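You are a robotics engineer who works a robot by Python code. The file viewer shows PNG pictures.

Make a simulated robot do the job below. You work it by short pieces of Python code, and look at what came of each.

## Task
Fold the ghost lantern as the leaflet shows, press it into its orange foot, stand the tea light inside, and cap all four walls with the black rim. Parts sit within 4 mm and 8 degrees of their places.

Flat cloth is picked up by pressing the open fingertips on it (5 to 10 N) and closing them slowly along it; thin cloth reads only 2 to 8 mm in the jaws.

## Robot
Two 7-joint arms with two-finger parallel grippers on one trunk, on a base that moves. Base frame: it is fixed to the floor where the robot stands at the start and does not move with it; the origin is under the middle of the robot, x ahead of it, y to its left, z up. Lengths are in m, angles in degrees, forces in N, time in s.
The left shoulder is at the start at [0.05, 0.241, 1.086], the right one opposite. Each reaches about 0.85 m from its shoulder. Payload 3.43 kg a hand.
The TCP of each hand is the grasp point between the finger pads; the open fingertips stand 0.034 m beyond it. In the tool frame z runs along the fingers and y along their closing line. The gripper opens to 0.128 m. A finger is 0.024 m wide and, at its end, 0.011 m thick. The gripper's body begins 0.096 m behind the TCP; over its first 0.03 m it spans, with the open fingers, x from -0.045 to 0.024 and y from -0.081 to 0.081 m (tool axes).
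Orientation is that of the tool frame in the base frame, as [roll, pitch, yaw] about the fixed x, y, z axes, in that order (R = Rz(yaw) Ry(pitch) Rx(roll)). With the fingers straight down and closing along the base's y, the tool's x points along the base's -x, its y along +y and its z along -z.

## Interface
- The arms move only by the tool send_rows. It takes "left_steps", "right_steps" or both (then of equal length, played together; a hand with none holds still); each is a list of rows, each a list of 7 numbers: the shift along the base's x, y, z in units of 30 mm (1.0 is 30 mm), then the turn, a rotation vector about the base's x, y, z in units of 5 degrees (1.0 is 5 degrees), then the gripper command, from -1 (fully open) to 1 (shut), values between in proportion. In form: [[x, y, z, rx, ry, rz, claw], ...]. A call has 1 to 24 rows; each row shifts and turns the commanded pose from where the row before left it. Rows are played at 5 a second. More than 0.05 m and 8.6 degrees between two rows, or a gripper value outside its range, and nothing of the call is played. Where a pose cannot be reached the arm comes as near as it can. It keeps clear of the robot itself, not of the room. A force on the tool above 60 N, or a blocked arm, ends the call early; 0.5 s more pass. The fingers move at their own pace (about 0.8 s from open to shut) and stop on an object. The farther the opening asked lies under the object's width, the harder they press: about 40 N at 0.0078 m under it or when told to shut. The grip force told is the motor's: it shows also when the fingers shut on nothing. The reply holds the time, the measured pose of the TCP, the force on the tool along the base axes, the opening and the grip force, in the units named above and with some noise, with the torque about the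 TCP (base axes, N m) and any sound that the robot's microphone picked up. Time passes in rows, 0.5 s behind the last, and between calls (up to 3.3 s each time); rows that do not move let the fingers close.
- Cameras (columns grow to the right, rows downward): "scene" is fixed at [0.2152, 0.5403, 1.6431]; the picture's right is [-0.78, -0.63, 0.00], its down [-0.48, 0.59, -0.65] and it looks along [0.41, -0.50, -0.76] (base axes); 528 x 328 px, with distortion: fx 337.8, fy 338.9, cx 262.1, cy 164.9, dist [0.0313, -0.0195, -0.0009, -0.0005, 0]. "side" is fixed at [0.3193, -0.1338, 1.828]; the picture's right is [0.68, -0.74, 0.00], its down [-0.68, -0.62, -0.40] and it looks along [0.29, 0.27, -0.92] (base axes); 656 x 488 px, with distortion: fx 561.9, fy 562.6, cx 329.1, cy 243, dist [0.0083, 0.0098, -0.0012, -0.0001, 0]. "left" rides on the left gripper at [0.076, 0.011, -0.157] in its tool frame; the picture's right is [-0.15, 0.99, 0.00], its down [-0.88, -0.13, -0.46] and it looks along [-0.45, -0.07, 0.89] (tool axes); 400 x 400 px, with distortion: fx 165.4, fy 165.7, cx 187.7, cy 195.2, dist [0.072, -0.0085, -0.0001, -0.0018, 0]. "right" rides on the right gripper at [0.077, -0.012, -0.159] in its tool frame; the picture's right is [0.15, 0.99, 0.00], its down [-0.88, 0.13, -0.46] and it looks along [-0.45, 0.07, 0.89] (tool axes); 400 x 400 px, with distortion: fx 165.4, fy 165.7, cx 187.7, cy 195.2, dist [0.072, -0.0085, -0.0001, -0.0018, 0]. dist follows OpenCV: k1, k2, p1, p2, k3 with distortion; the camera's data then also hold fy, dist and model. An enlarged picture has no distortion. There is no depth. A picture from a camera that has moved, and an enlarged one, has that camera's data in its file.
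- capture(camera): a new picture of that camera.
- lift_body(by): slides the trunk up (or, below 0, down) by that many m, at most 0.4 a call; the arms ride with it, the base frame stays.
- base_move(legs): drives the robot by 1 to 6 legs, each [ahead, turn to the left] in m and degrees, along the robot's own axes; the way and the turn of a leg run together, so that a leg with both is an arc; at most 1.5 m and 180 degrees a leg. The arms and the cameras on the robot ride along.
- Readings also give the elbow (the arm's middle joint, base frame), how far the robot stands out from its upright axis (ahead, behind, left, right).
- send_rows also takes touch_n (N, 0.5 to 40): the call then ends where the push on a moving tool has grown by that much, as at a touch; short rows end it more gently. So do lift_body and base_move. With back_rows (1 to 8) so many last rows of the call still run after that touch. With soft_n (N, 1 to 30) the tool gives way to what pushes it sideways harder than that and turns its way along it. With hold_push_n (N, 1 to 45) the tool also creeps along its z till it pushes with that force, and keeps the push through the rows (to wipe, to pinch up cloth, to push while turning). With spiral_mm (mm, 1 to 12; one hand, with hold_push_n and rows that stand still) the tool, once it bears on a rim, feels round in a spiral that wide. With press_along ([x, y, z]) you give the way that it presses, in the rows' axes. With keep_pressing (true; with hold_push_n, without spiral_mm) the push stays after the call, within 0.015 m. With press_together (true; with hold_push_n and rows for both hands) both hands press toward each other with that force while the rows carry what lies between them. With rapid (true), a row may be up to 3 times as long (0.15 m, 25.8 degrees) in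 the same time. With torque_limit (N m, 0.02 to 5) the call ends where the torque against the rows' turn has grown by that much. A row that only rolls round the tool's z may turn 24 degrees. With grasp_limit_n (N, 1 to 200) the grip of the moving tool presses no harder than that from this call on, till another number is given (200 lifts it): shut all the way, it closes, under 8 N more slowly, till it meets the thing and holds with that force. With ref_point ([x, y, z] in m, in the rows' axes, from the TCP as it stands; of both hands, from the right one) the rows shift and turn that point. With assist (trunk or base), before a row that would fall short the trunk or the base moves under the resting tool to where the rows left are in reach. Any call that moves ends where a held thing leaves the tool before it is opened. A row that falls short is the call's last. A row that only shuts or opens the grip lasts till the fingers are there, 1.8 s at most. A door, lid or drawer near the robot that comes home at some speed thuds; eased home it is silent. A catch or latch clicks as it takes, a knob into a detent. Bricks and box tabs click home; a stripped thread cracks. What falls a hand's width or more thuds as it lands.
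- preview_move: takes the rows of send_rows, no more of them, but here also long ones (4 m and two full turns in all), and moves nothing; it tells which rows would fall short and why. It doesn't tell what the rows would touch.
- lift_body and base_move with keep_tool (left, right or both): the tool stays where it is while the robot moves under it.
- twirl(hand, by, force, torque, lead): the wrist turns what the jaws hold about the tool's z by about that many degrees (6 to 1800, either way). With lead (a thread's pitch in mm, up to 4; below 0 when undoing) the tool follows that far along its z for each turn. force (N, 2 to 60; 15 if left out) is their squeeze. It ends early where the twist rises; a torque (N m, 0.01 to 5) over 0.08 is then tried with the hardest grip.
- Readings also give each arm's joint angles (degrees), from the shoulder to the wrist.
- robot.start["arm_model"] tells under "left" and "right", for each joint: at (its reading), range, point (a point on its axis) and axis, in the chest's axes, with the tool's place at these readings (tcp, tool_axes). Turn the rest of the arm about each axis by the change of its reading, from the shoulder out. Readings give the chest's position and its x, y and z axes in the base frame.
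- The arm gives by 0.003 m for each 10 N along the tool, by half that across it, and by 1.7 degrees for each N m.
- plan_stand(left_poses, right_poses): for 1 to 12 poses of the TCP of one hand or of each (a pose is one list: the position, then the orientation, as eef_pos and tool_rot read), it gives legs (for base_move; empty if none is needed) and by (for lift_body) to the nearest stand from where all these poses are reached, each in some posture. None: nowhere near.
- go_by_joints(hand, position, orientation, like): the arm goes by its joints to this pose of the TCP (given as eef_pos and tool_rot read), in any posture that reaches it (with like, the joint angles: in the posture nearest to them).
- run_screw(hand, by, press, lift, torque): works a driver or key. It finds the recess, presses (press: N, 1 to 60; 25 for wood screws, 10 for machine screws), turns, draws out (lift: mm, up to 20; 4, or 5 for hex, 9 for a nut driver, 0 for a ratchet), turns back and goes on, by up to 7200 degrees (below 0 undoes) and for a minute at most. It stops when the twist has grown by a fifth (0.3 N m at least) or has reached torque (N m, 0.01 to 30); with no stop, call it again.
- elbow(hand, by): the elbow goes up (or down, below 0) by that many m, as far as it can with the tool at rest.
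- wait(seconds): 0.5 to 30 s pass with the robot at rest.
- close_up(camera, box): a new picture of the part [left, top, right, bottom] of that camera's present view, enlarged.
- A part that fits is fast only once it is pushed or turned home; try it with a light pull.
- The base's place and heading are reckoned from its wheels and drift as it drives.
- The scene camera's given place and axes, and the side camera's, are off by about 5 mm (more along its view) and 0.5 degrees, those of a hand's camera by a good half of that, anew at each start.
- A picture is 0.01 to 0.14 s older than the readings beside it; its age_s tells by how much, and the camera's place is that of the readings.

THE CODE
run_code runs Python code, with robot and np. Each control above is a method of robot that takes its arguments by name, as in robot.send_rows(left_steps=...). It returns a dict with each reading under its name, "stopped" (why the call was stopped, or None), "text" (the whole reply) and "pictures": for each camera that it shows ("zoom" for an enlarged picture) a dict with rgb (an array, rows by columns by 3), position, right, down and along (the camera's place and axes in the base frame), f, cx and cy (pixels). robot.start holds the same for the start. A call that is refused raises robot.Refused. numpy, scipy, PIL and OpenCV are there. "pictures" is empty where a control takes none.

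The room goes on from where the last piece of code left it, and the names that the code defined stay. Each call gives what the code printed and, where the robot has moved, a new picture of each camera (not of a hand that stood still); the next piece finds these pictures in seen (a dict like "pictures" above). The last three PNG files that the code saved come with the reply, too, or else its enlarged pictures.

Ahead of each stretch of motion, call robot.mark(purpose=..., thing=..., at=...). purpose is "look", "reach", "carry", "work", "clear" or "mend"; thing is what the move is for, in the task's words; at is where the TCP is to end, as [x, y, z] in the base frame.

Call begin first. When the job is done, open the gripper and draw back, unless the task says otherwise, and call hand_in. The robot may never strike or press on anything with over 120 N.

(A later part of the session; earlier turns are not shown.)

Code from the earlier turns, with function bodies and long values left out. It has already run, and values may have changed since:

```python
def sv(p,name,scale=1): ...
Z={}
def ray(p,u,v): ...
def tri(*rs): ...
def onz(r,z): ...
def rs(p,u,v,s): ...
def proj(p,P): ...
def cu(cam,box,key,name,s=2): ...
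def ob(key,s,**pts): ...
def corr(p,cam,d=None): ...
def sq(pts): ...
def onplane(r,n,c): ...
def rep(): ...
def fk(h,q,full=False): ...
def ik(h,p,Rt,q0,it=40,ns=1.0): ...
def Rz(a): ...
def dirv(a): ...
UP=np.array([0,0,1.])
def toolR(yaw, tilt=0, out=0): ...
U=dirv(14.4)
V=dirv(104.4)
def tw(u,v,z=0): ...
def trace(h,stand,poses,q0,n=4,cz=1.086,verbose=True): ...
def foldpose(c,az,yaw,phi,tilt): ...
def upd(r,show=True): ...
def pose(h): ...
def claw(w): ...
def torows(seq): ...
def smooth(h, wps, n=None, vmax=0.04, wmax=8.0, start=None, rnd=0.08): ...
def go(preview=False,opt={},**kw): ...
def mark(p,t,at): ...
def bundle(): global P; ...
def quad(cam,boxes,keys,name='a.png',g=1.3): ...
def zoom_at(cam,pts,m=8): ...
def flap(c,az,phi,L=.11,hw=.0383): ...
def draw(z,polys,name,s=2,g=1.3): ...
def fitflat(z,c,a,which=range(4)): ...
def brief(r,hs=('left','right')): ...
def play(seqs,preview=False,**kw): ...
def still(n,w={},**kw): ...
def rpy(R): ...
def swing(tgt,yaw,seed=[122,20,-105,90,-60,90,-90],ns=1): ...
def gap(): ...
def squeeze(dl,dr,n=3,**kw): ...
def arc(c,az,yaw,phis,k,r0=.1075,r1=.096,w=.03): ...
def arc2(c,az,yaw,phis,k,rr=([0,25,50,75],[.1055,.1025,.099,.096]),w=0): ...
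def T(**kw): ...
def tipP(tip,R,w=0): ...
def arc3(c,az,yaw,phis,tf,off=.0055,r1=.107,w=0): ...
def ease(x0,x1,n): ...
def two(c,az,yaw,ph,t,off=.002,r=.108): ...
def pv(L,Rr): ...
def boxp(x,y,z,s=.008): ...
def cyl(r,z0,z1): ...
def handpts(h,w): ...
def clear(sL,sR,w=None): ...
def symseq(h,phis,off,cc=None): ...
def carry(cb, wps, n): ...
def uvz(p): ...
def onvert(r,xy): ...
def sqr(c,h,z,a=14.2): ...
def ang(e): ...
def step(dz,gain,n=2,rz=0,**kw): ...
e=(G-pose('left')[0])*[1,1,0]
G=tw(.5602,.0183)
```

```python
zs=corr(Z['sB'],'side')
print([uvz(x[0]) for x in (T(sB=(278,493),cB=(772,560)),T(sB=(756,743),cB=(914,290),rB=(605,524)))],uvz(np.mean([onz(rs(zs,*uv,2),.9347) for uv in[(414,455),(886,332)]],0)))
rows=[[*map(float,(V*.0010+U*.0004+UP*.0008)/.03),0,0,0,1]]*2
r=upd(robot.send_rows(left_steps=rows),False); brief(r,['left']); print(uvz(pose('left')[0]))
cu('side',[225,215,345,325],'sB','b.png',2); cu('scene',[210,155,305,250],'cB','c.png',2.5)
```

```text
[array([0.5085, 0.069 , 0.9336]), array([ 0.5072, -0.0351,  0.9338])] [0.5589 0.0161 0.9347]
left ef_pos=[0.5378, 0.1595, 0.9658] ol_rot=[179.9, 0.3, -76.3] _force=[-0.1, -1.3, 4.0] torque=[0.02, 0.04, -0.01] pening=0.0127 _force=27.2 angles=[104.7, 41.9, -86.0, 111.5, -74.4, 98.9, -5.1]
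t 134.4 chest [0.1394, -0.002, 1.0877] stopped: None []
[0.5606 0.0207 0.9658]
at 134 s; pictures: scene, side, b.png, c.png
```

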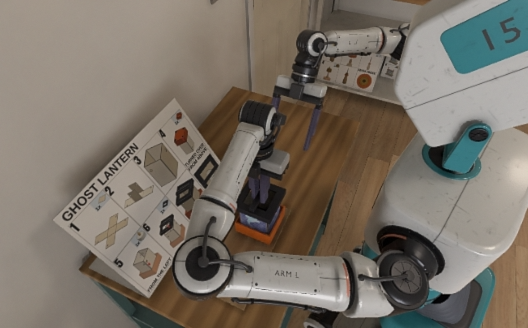

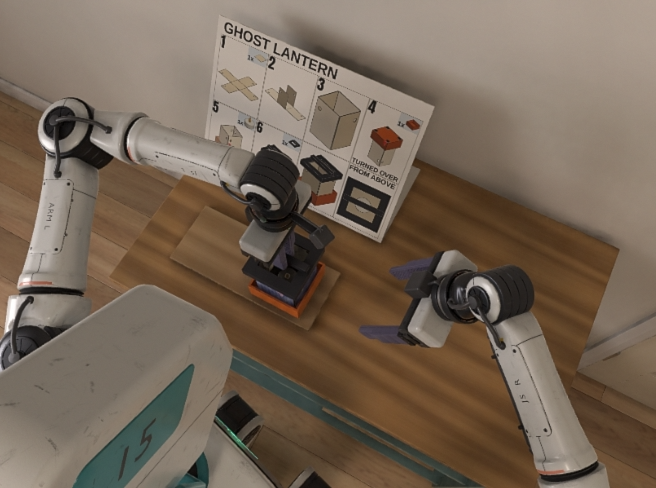

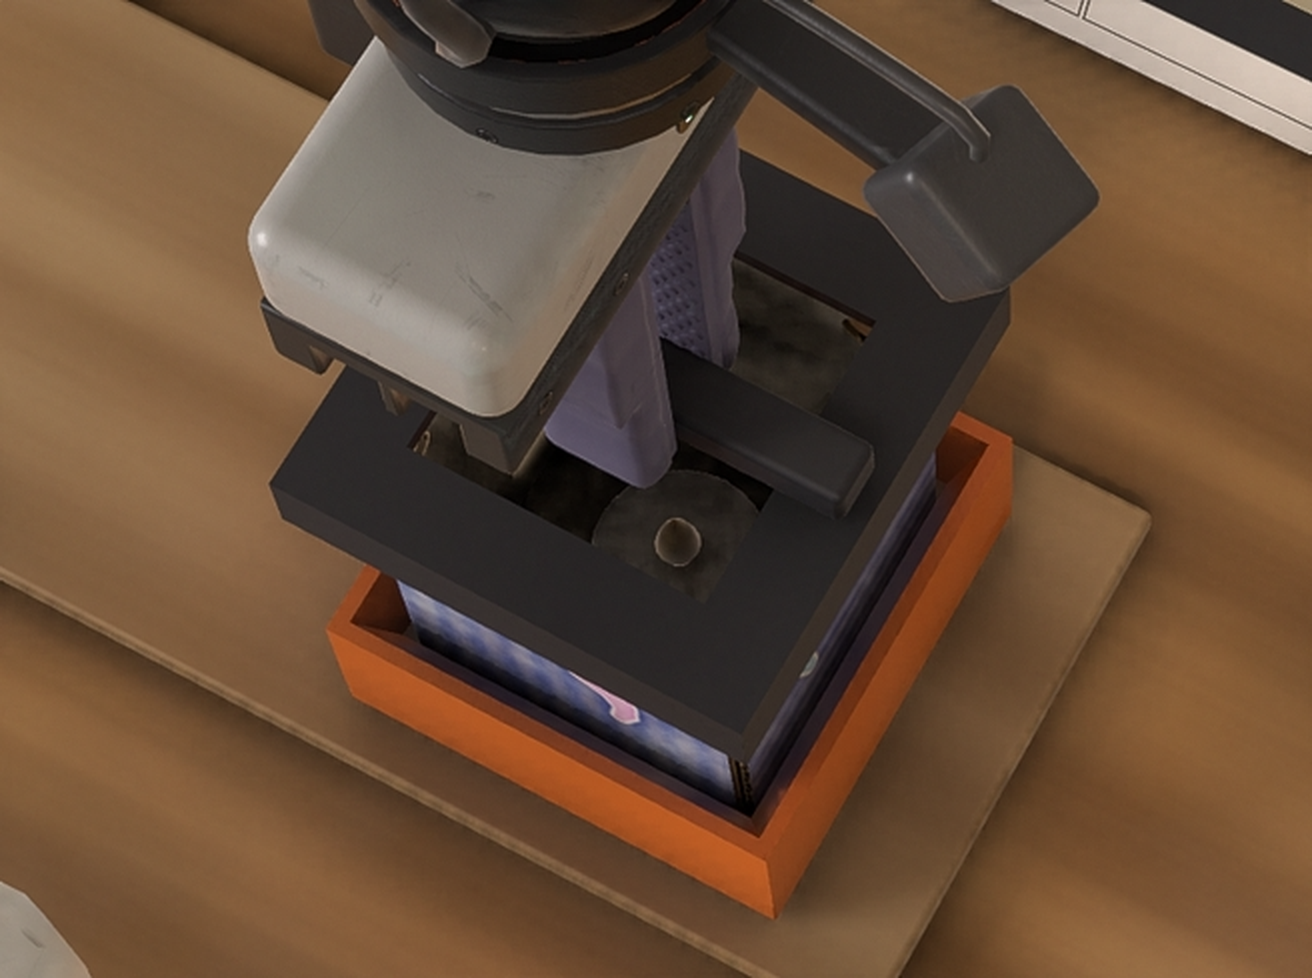

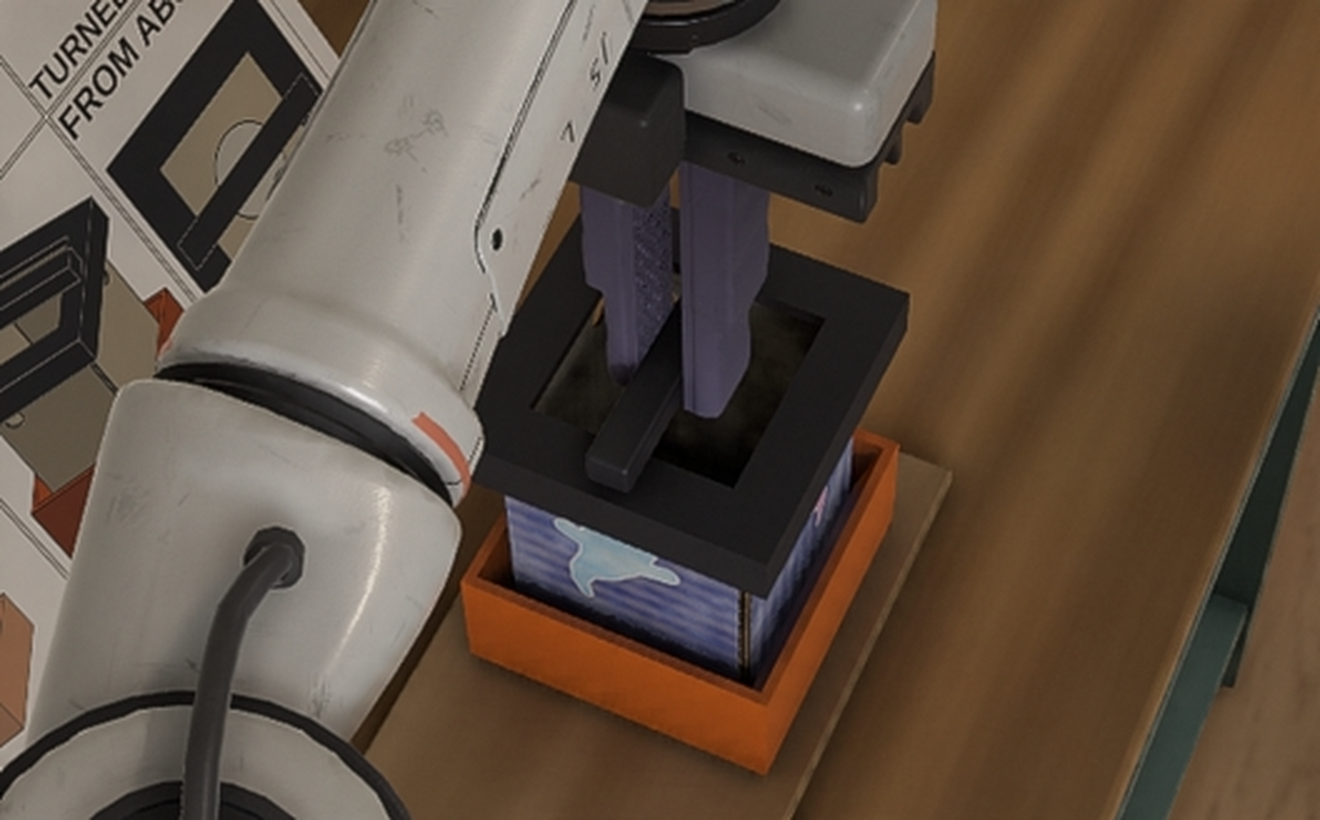

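```python
zs=corr(Z['sB'],'side')
print('rim',[uvz(x[0]) for x in (T(sB=(270,484),cB=(766,566)),T(sB=(746,735),cB=(909,293)))],uvz(np.mean([onz(rs(zs,*uv,2),.934) for uv in[(406,447),(877,321)]],0)))
print('foot',[uvz(x[0]) for x in (T(sB=(326,630),cB=(766,704)),T(sB=(767,860),cB=(900,443)))])
print('light',uvz(onz(rs(zs,676,517,2),.8562)))
quad(['left','right'],[[115,105,265,255],[140,155,230,245]],['lB','rB'],g=1.9)
```

```text
rim [array([0.5093, 0.0713, 0.9334]), array([ 0.508 , -0.033 ,  0.9336])] [0.56   0.0187 0.934 ]
foot [array([0.5086, 0.0699, 0.853 ]), array([ 0.5075, -0.0337,  0.853 ])]
light [0.5621 0.0179 0.8562]
at 134 s; pictures: a.png
```

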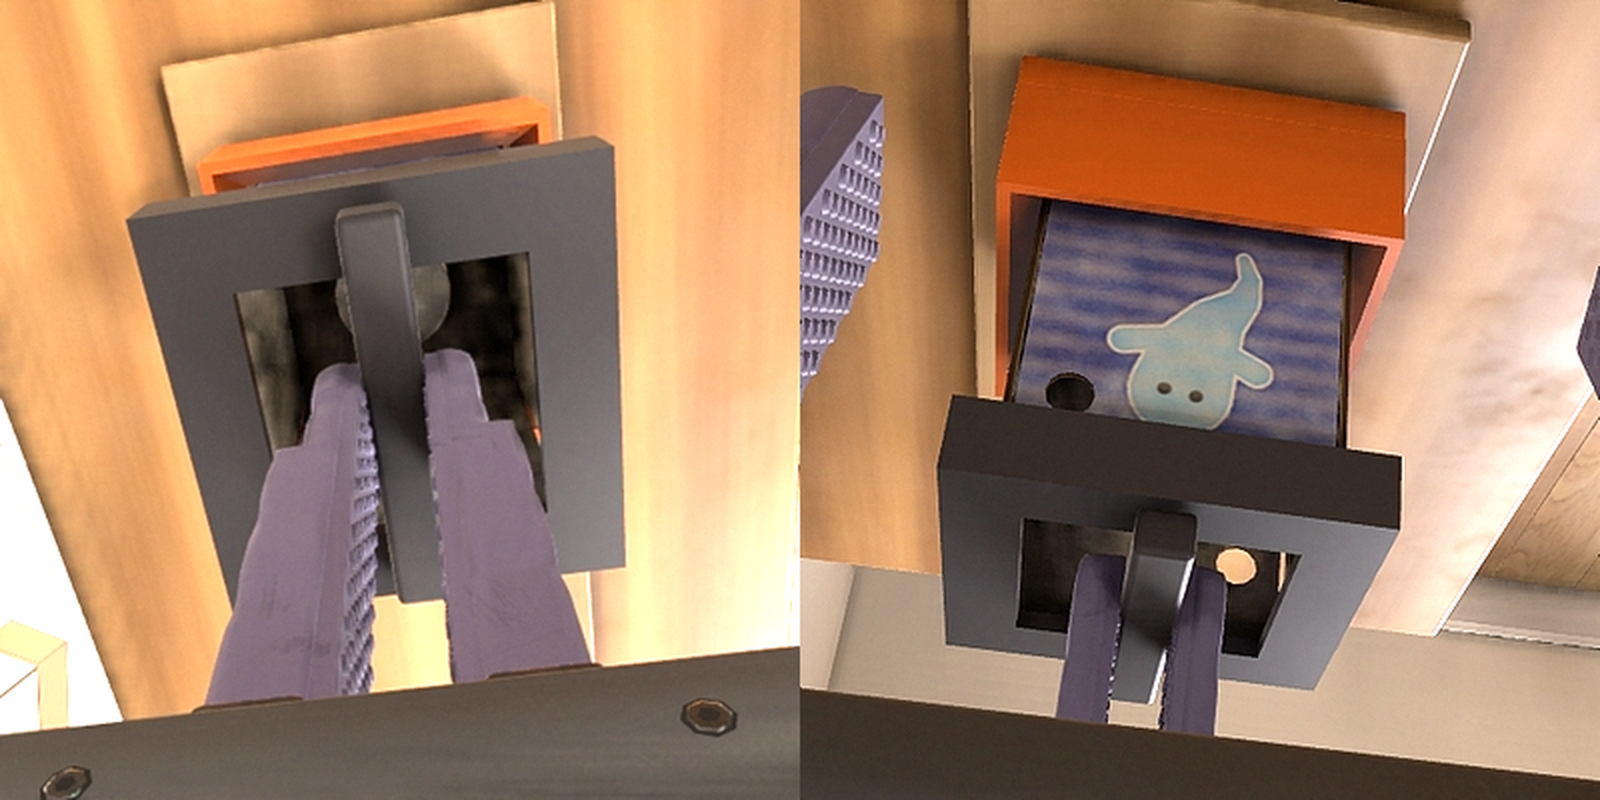

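```python
p,R=pose('left'); end=p+UP*.085+V*.11-U*.02
mark('clear','black rim',end)
still(1,{'left':.028},grasp_limit_n=200)
sL=smooth('left',[(p+UP*.045,R,.028),(end,R,.028)],n=10,vmax=.022)
sL=[(p_,R_,.028 if i<6 else .128) for i,(p_,R_,w) in enumerate(sL)]
play({'left':sL})
r=upd(robot.wait(seconds=2),False); brief(r)
cu('side',[225,215,345,325],'sB','b.png',2); cu('scene',[210,155,305,250],'cB','c.png',2.5)
quad(['left','right'],[[115,50,235,170],[140,155,230,245]],['lB','rB'],g=1.9)
```

```text
left ef_pos=[0.5378, 0.1594, 0.966] ol_rot=[179.9, 0.3, -76.3] _force=[-0.3, -1.1, -0.1] torque=[0.02, 0.0, 0.0] pening=0.0279 _force=0.0 angles=[104.7, 41.8, -85.9, 111.5, -74.4, 99.0, -5.0]
t 135.5 chest [0.1397, -0.0019, 1.0878] stopped: None ['left_mean force: [-0.11, -0.03, -0.08]', 'right_mean force: [0.26, -0.05, -0.17]']
left ef_pos=[0.4912, 0.2593, 1.049] ol_rot=[179.8, 0.4, -76.4] _force=[-0.2, 0.3, 0.0] torque=[-0.01, 0.0, 0.0] pening=0.1282 _force=0.0 angles=[121.0, 59.1, -87.3, 114.9, -62.0, 109.4, -15.4]
t 137.9 chest [0.1397, -0.0016, 1.086] stopped: None []
left ef_pos=[0.4913, 0.2591, 1.0492] ol_rot=[179.9, 0.4, -76.4] _force=[-0.1, -1.3, 0.2] torque=[0.0, 0.0, -0.02] pening=0.1282 _force=0.1 angles=[121.0, 59.0, -87.3, 114.9, -62.0, 109.5, -15.4]
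right ef_pos=[0.5878, -0.0342, 0.9896] ol_rot=[-180.0, 29.8, -75.5] _force=[-0.1, 0.3, -0.3] torque=[-0.02, 0.0, 0.01] pening=0.1 _force=0.0 angles=[100.8, 33.0, -85.4, 92.7, -60.0, 78.3, 136.1]
t 139.9 chest [0.1397, -0.0016, 1.086] stopped: None ['left_mean force: [-0.17, -0.07, 0.21]', 'right_mean force: [0.26, 0.06, -0.03]']
at 140 s; pictures: scene, left, side, b.png, c.png, a.png
```

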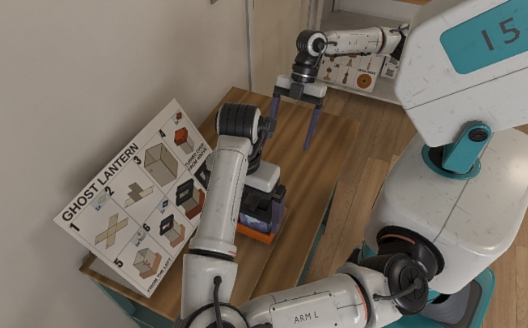

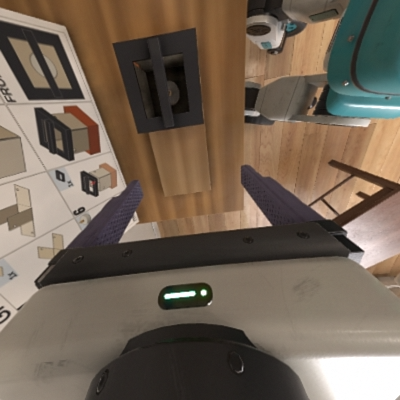

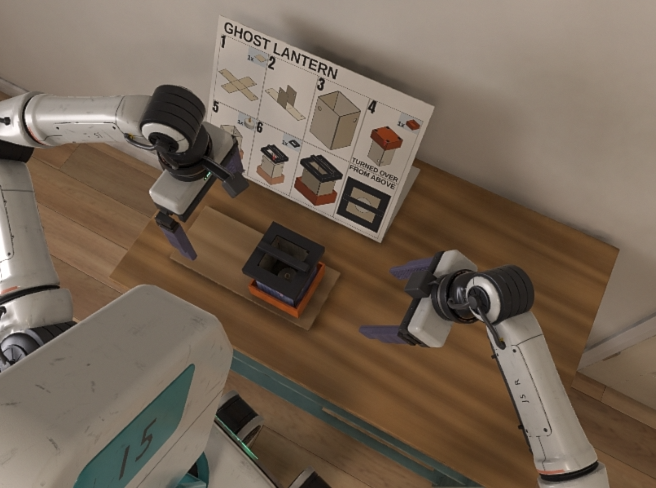

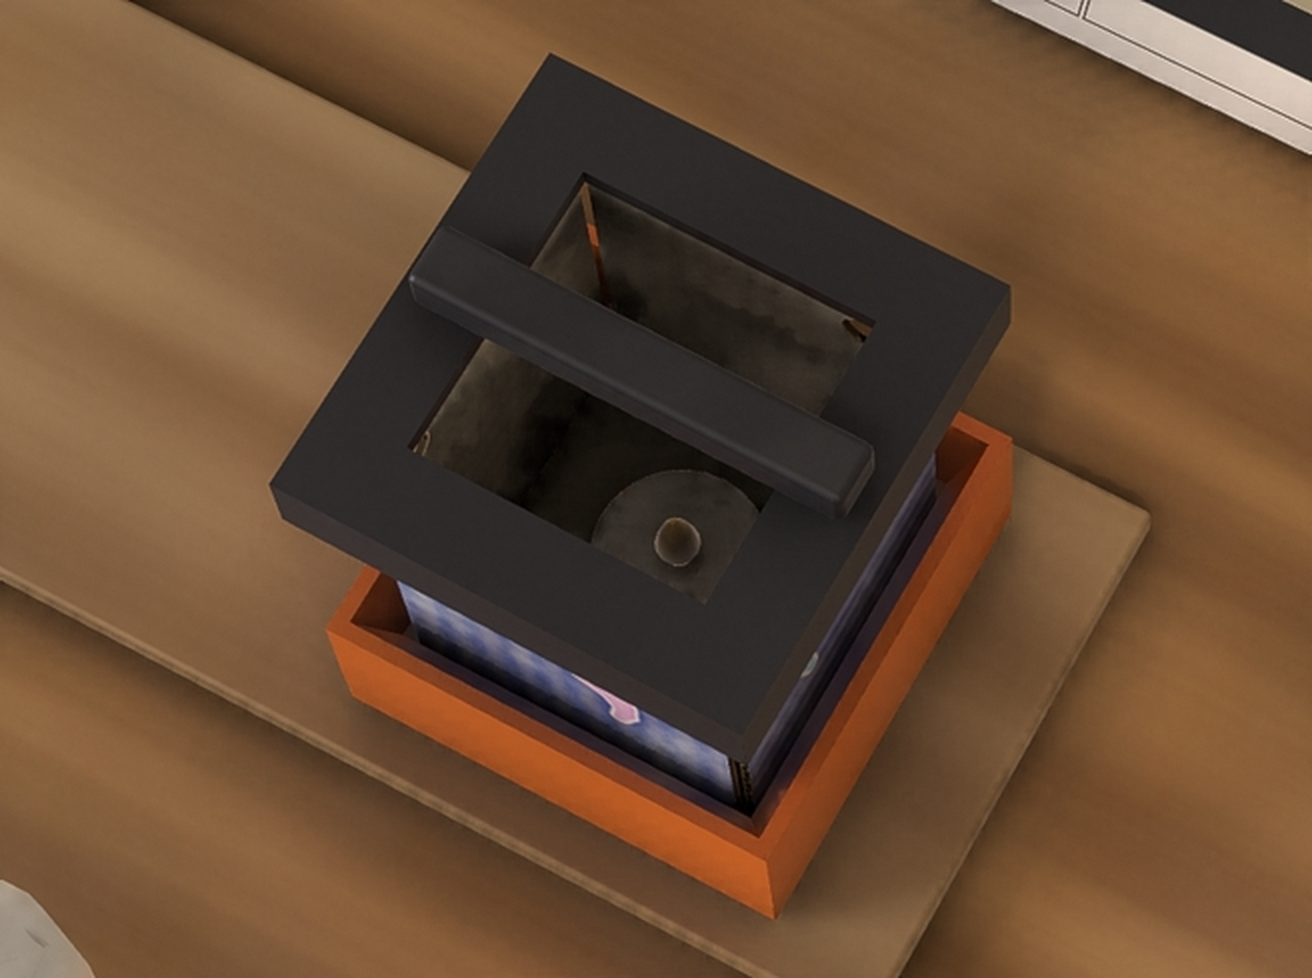

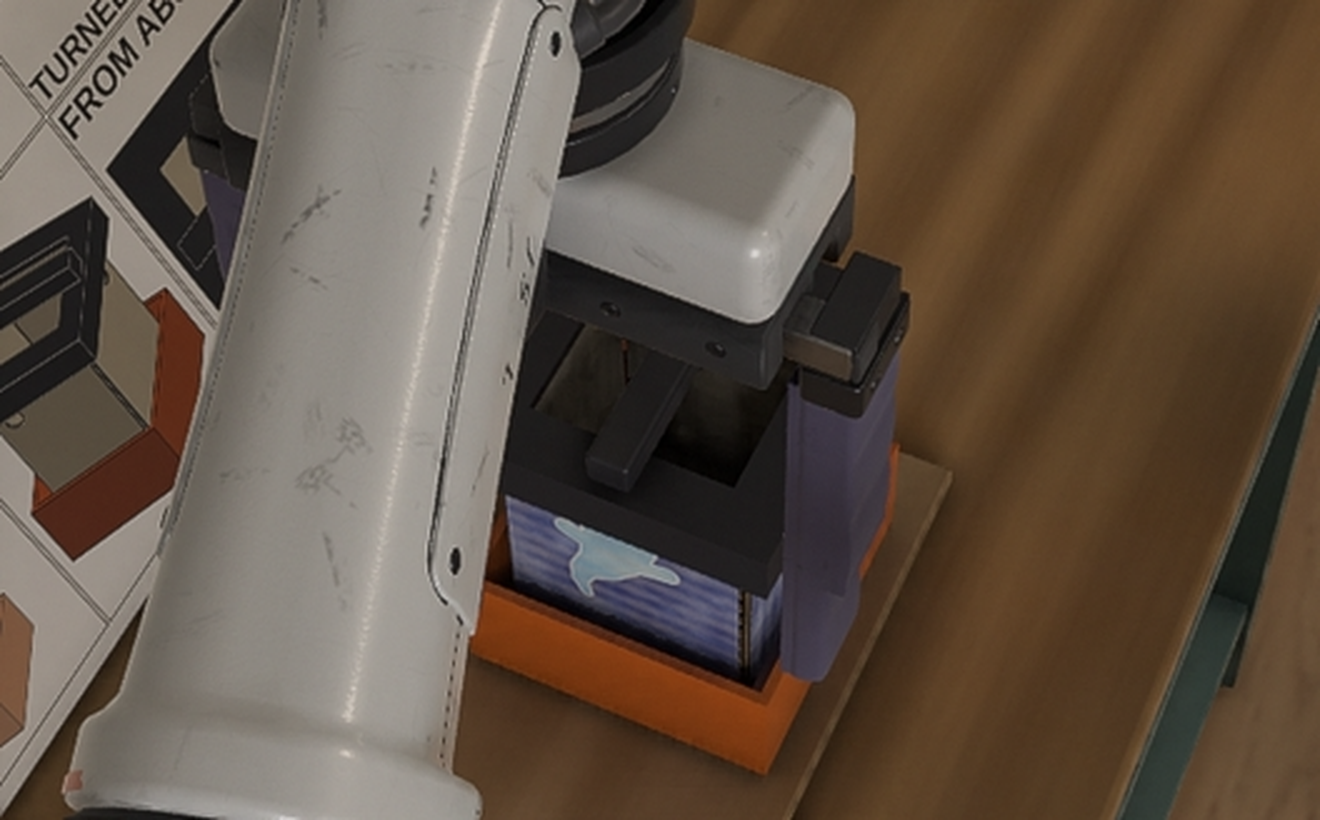

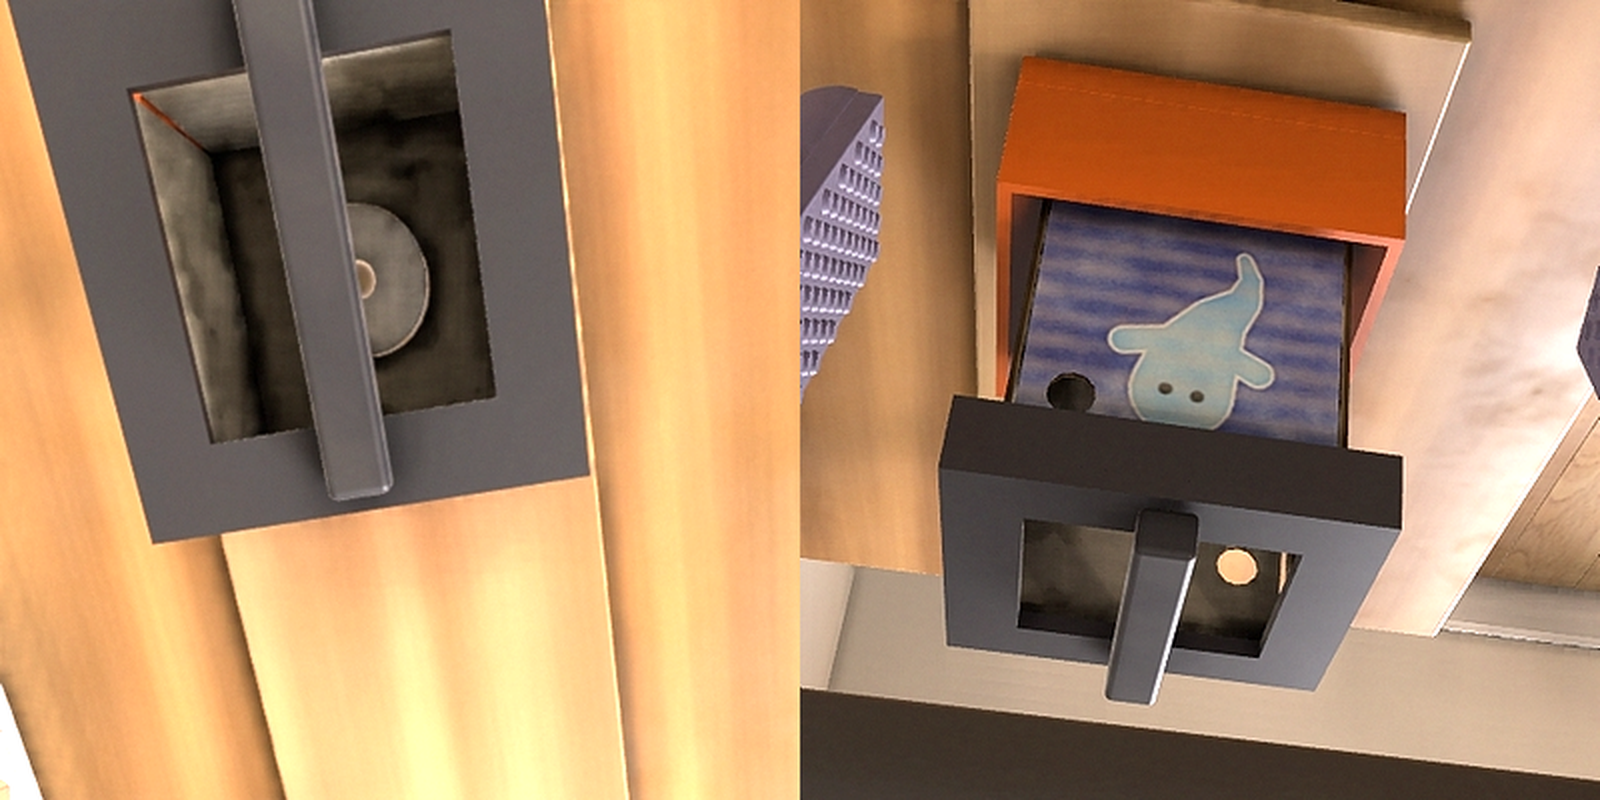

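```python
from PIL import Image
for cam in ["scene","side"]:
    r=robot.capture(camera=cam)
    p=r["pictures"][cam]
    Image.fromarray(np.asarray(p["rgb"]).astype('uint8')).resize((p["rgb"].shape[1]*2,p["rgb"].shape[0]*2),Image.LANCZOS).save(f"final_{cam}.png")
r=robot.capture(camera="right")
p=r["pictures"]["right"]
r2=robot.capture(camera="left")
p2=r2["pictures"]["left"]
Image.fromarray(np.hstack([p2["rgb"],p["rgb"]]).astype('uint8')).resize((1600,800),Image.LANCZOS).save("final_hands.png")
print(r["text"][:1500])
```

```text
taken
at 140 s; pictures: final_scene.png, final_side.png, final_hands.png
```

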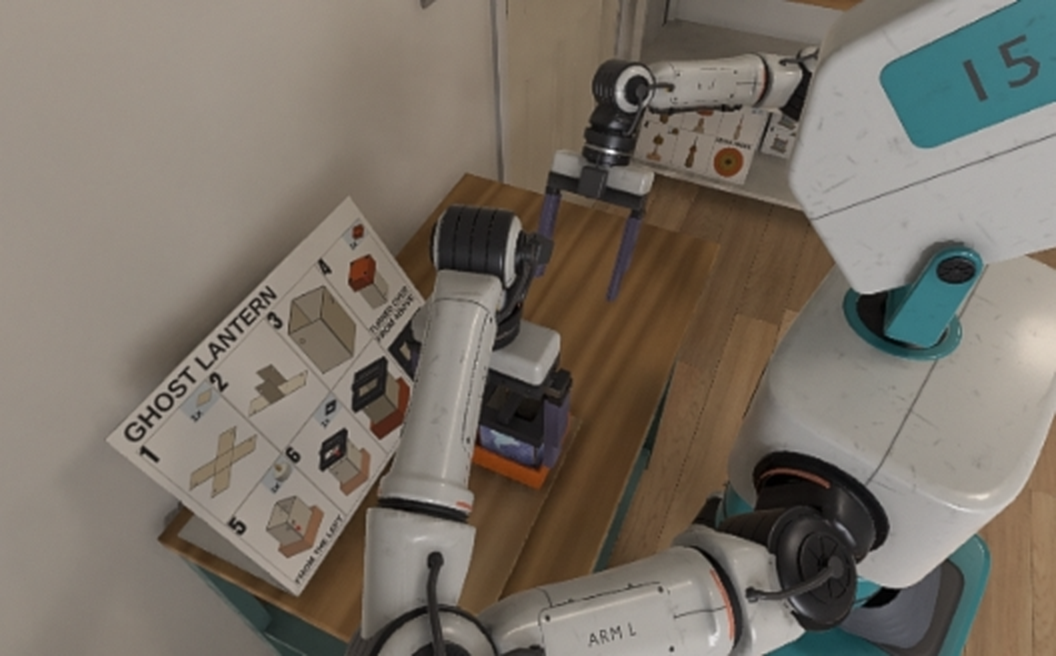

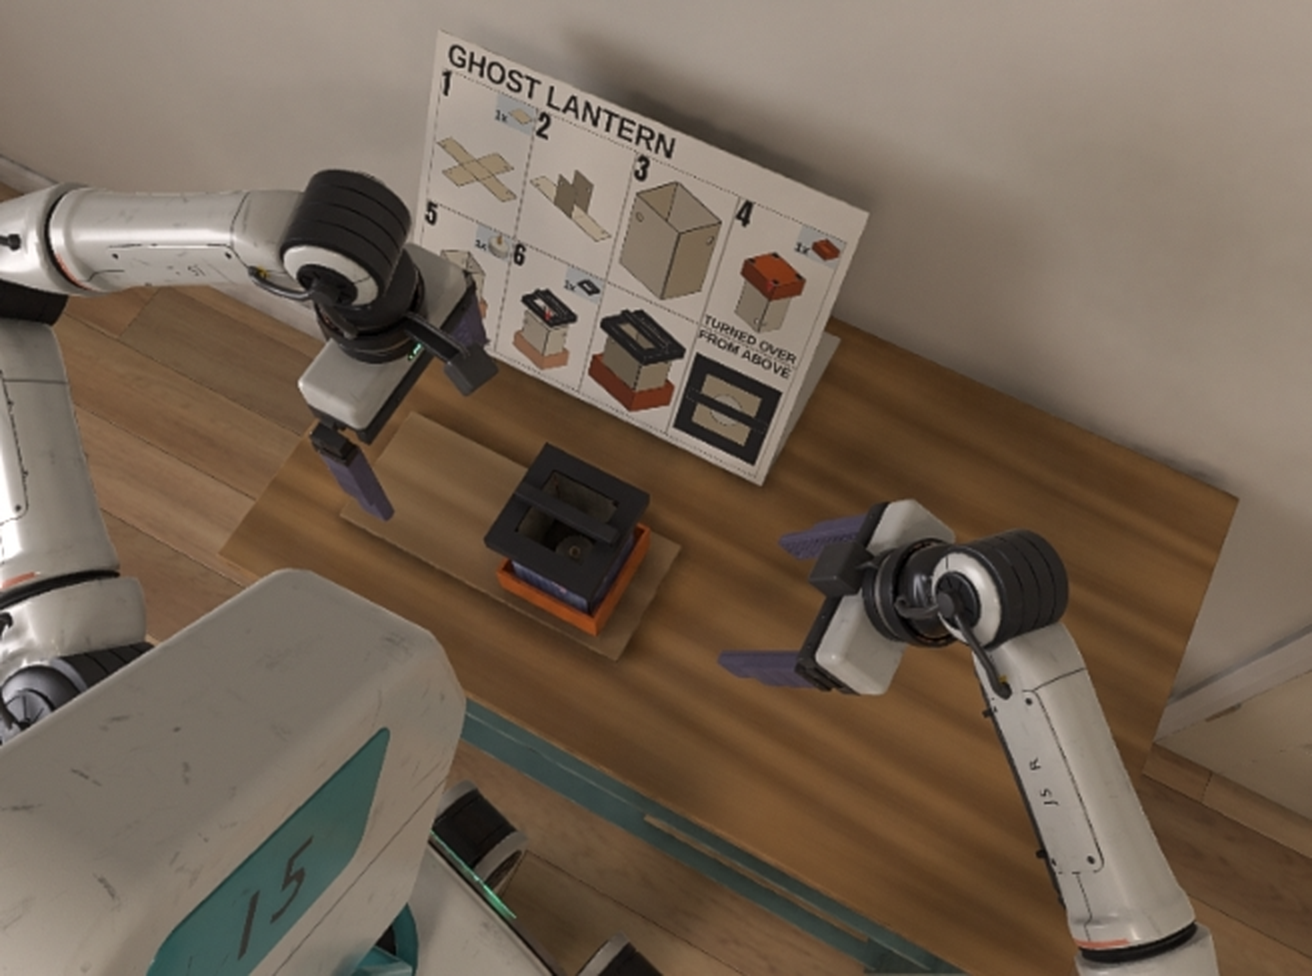

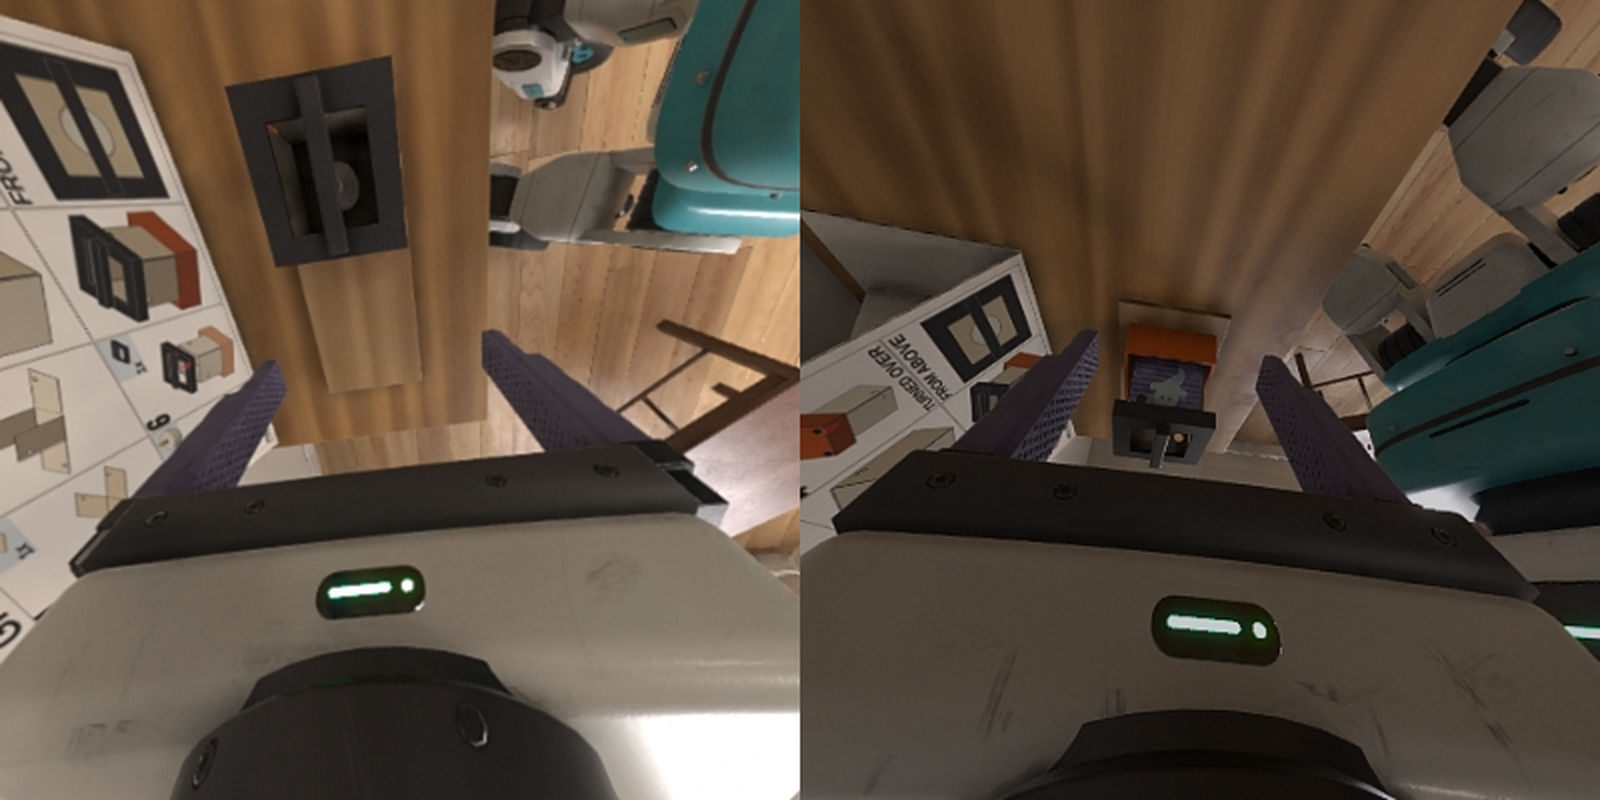

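Request:
hand_in()

```text
Handed in.
```

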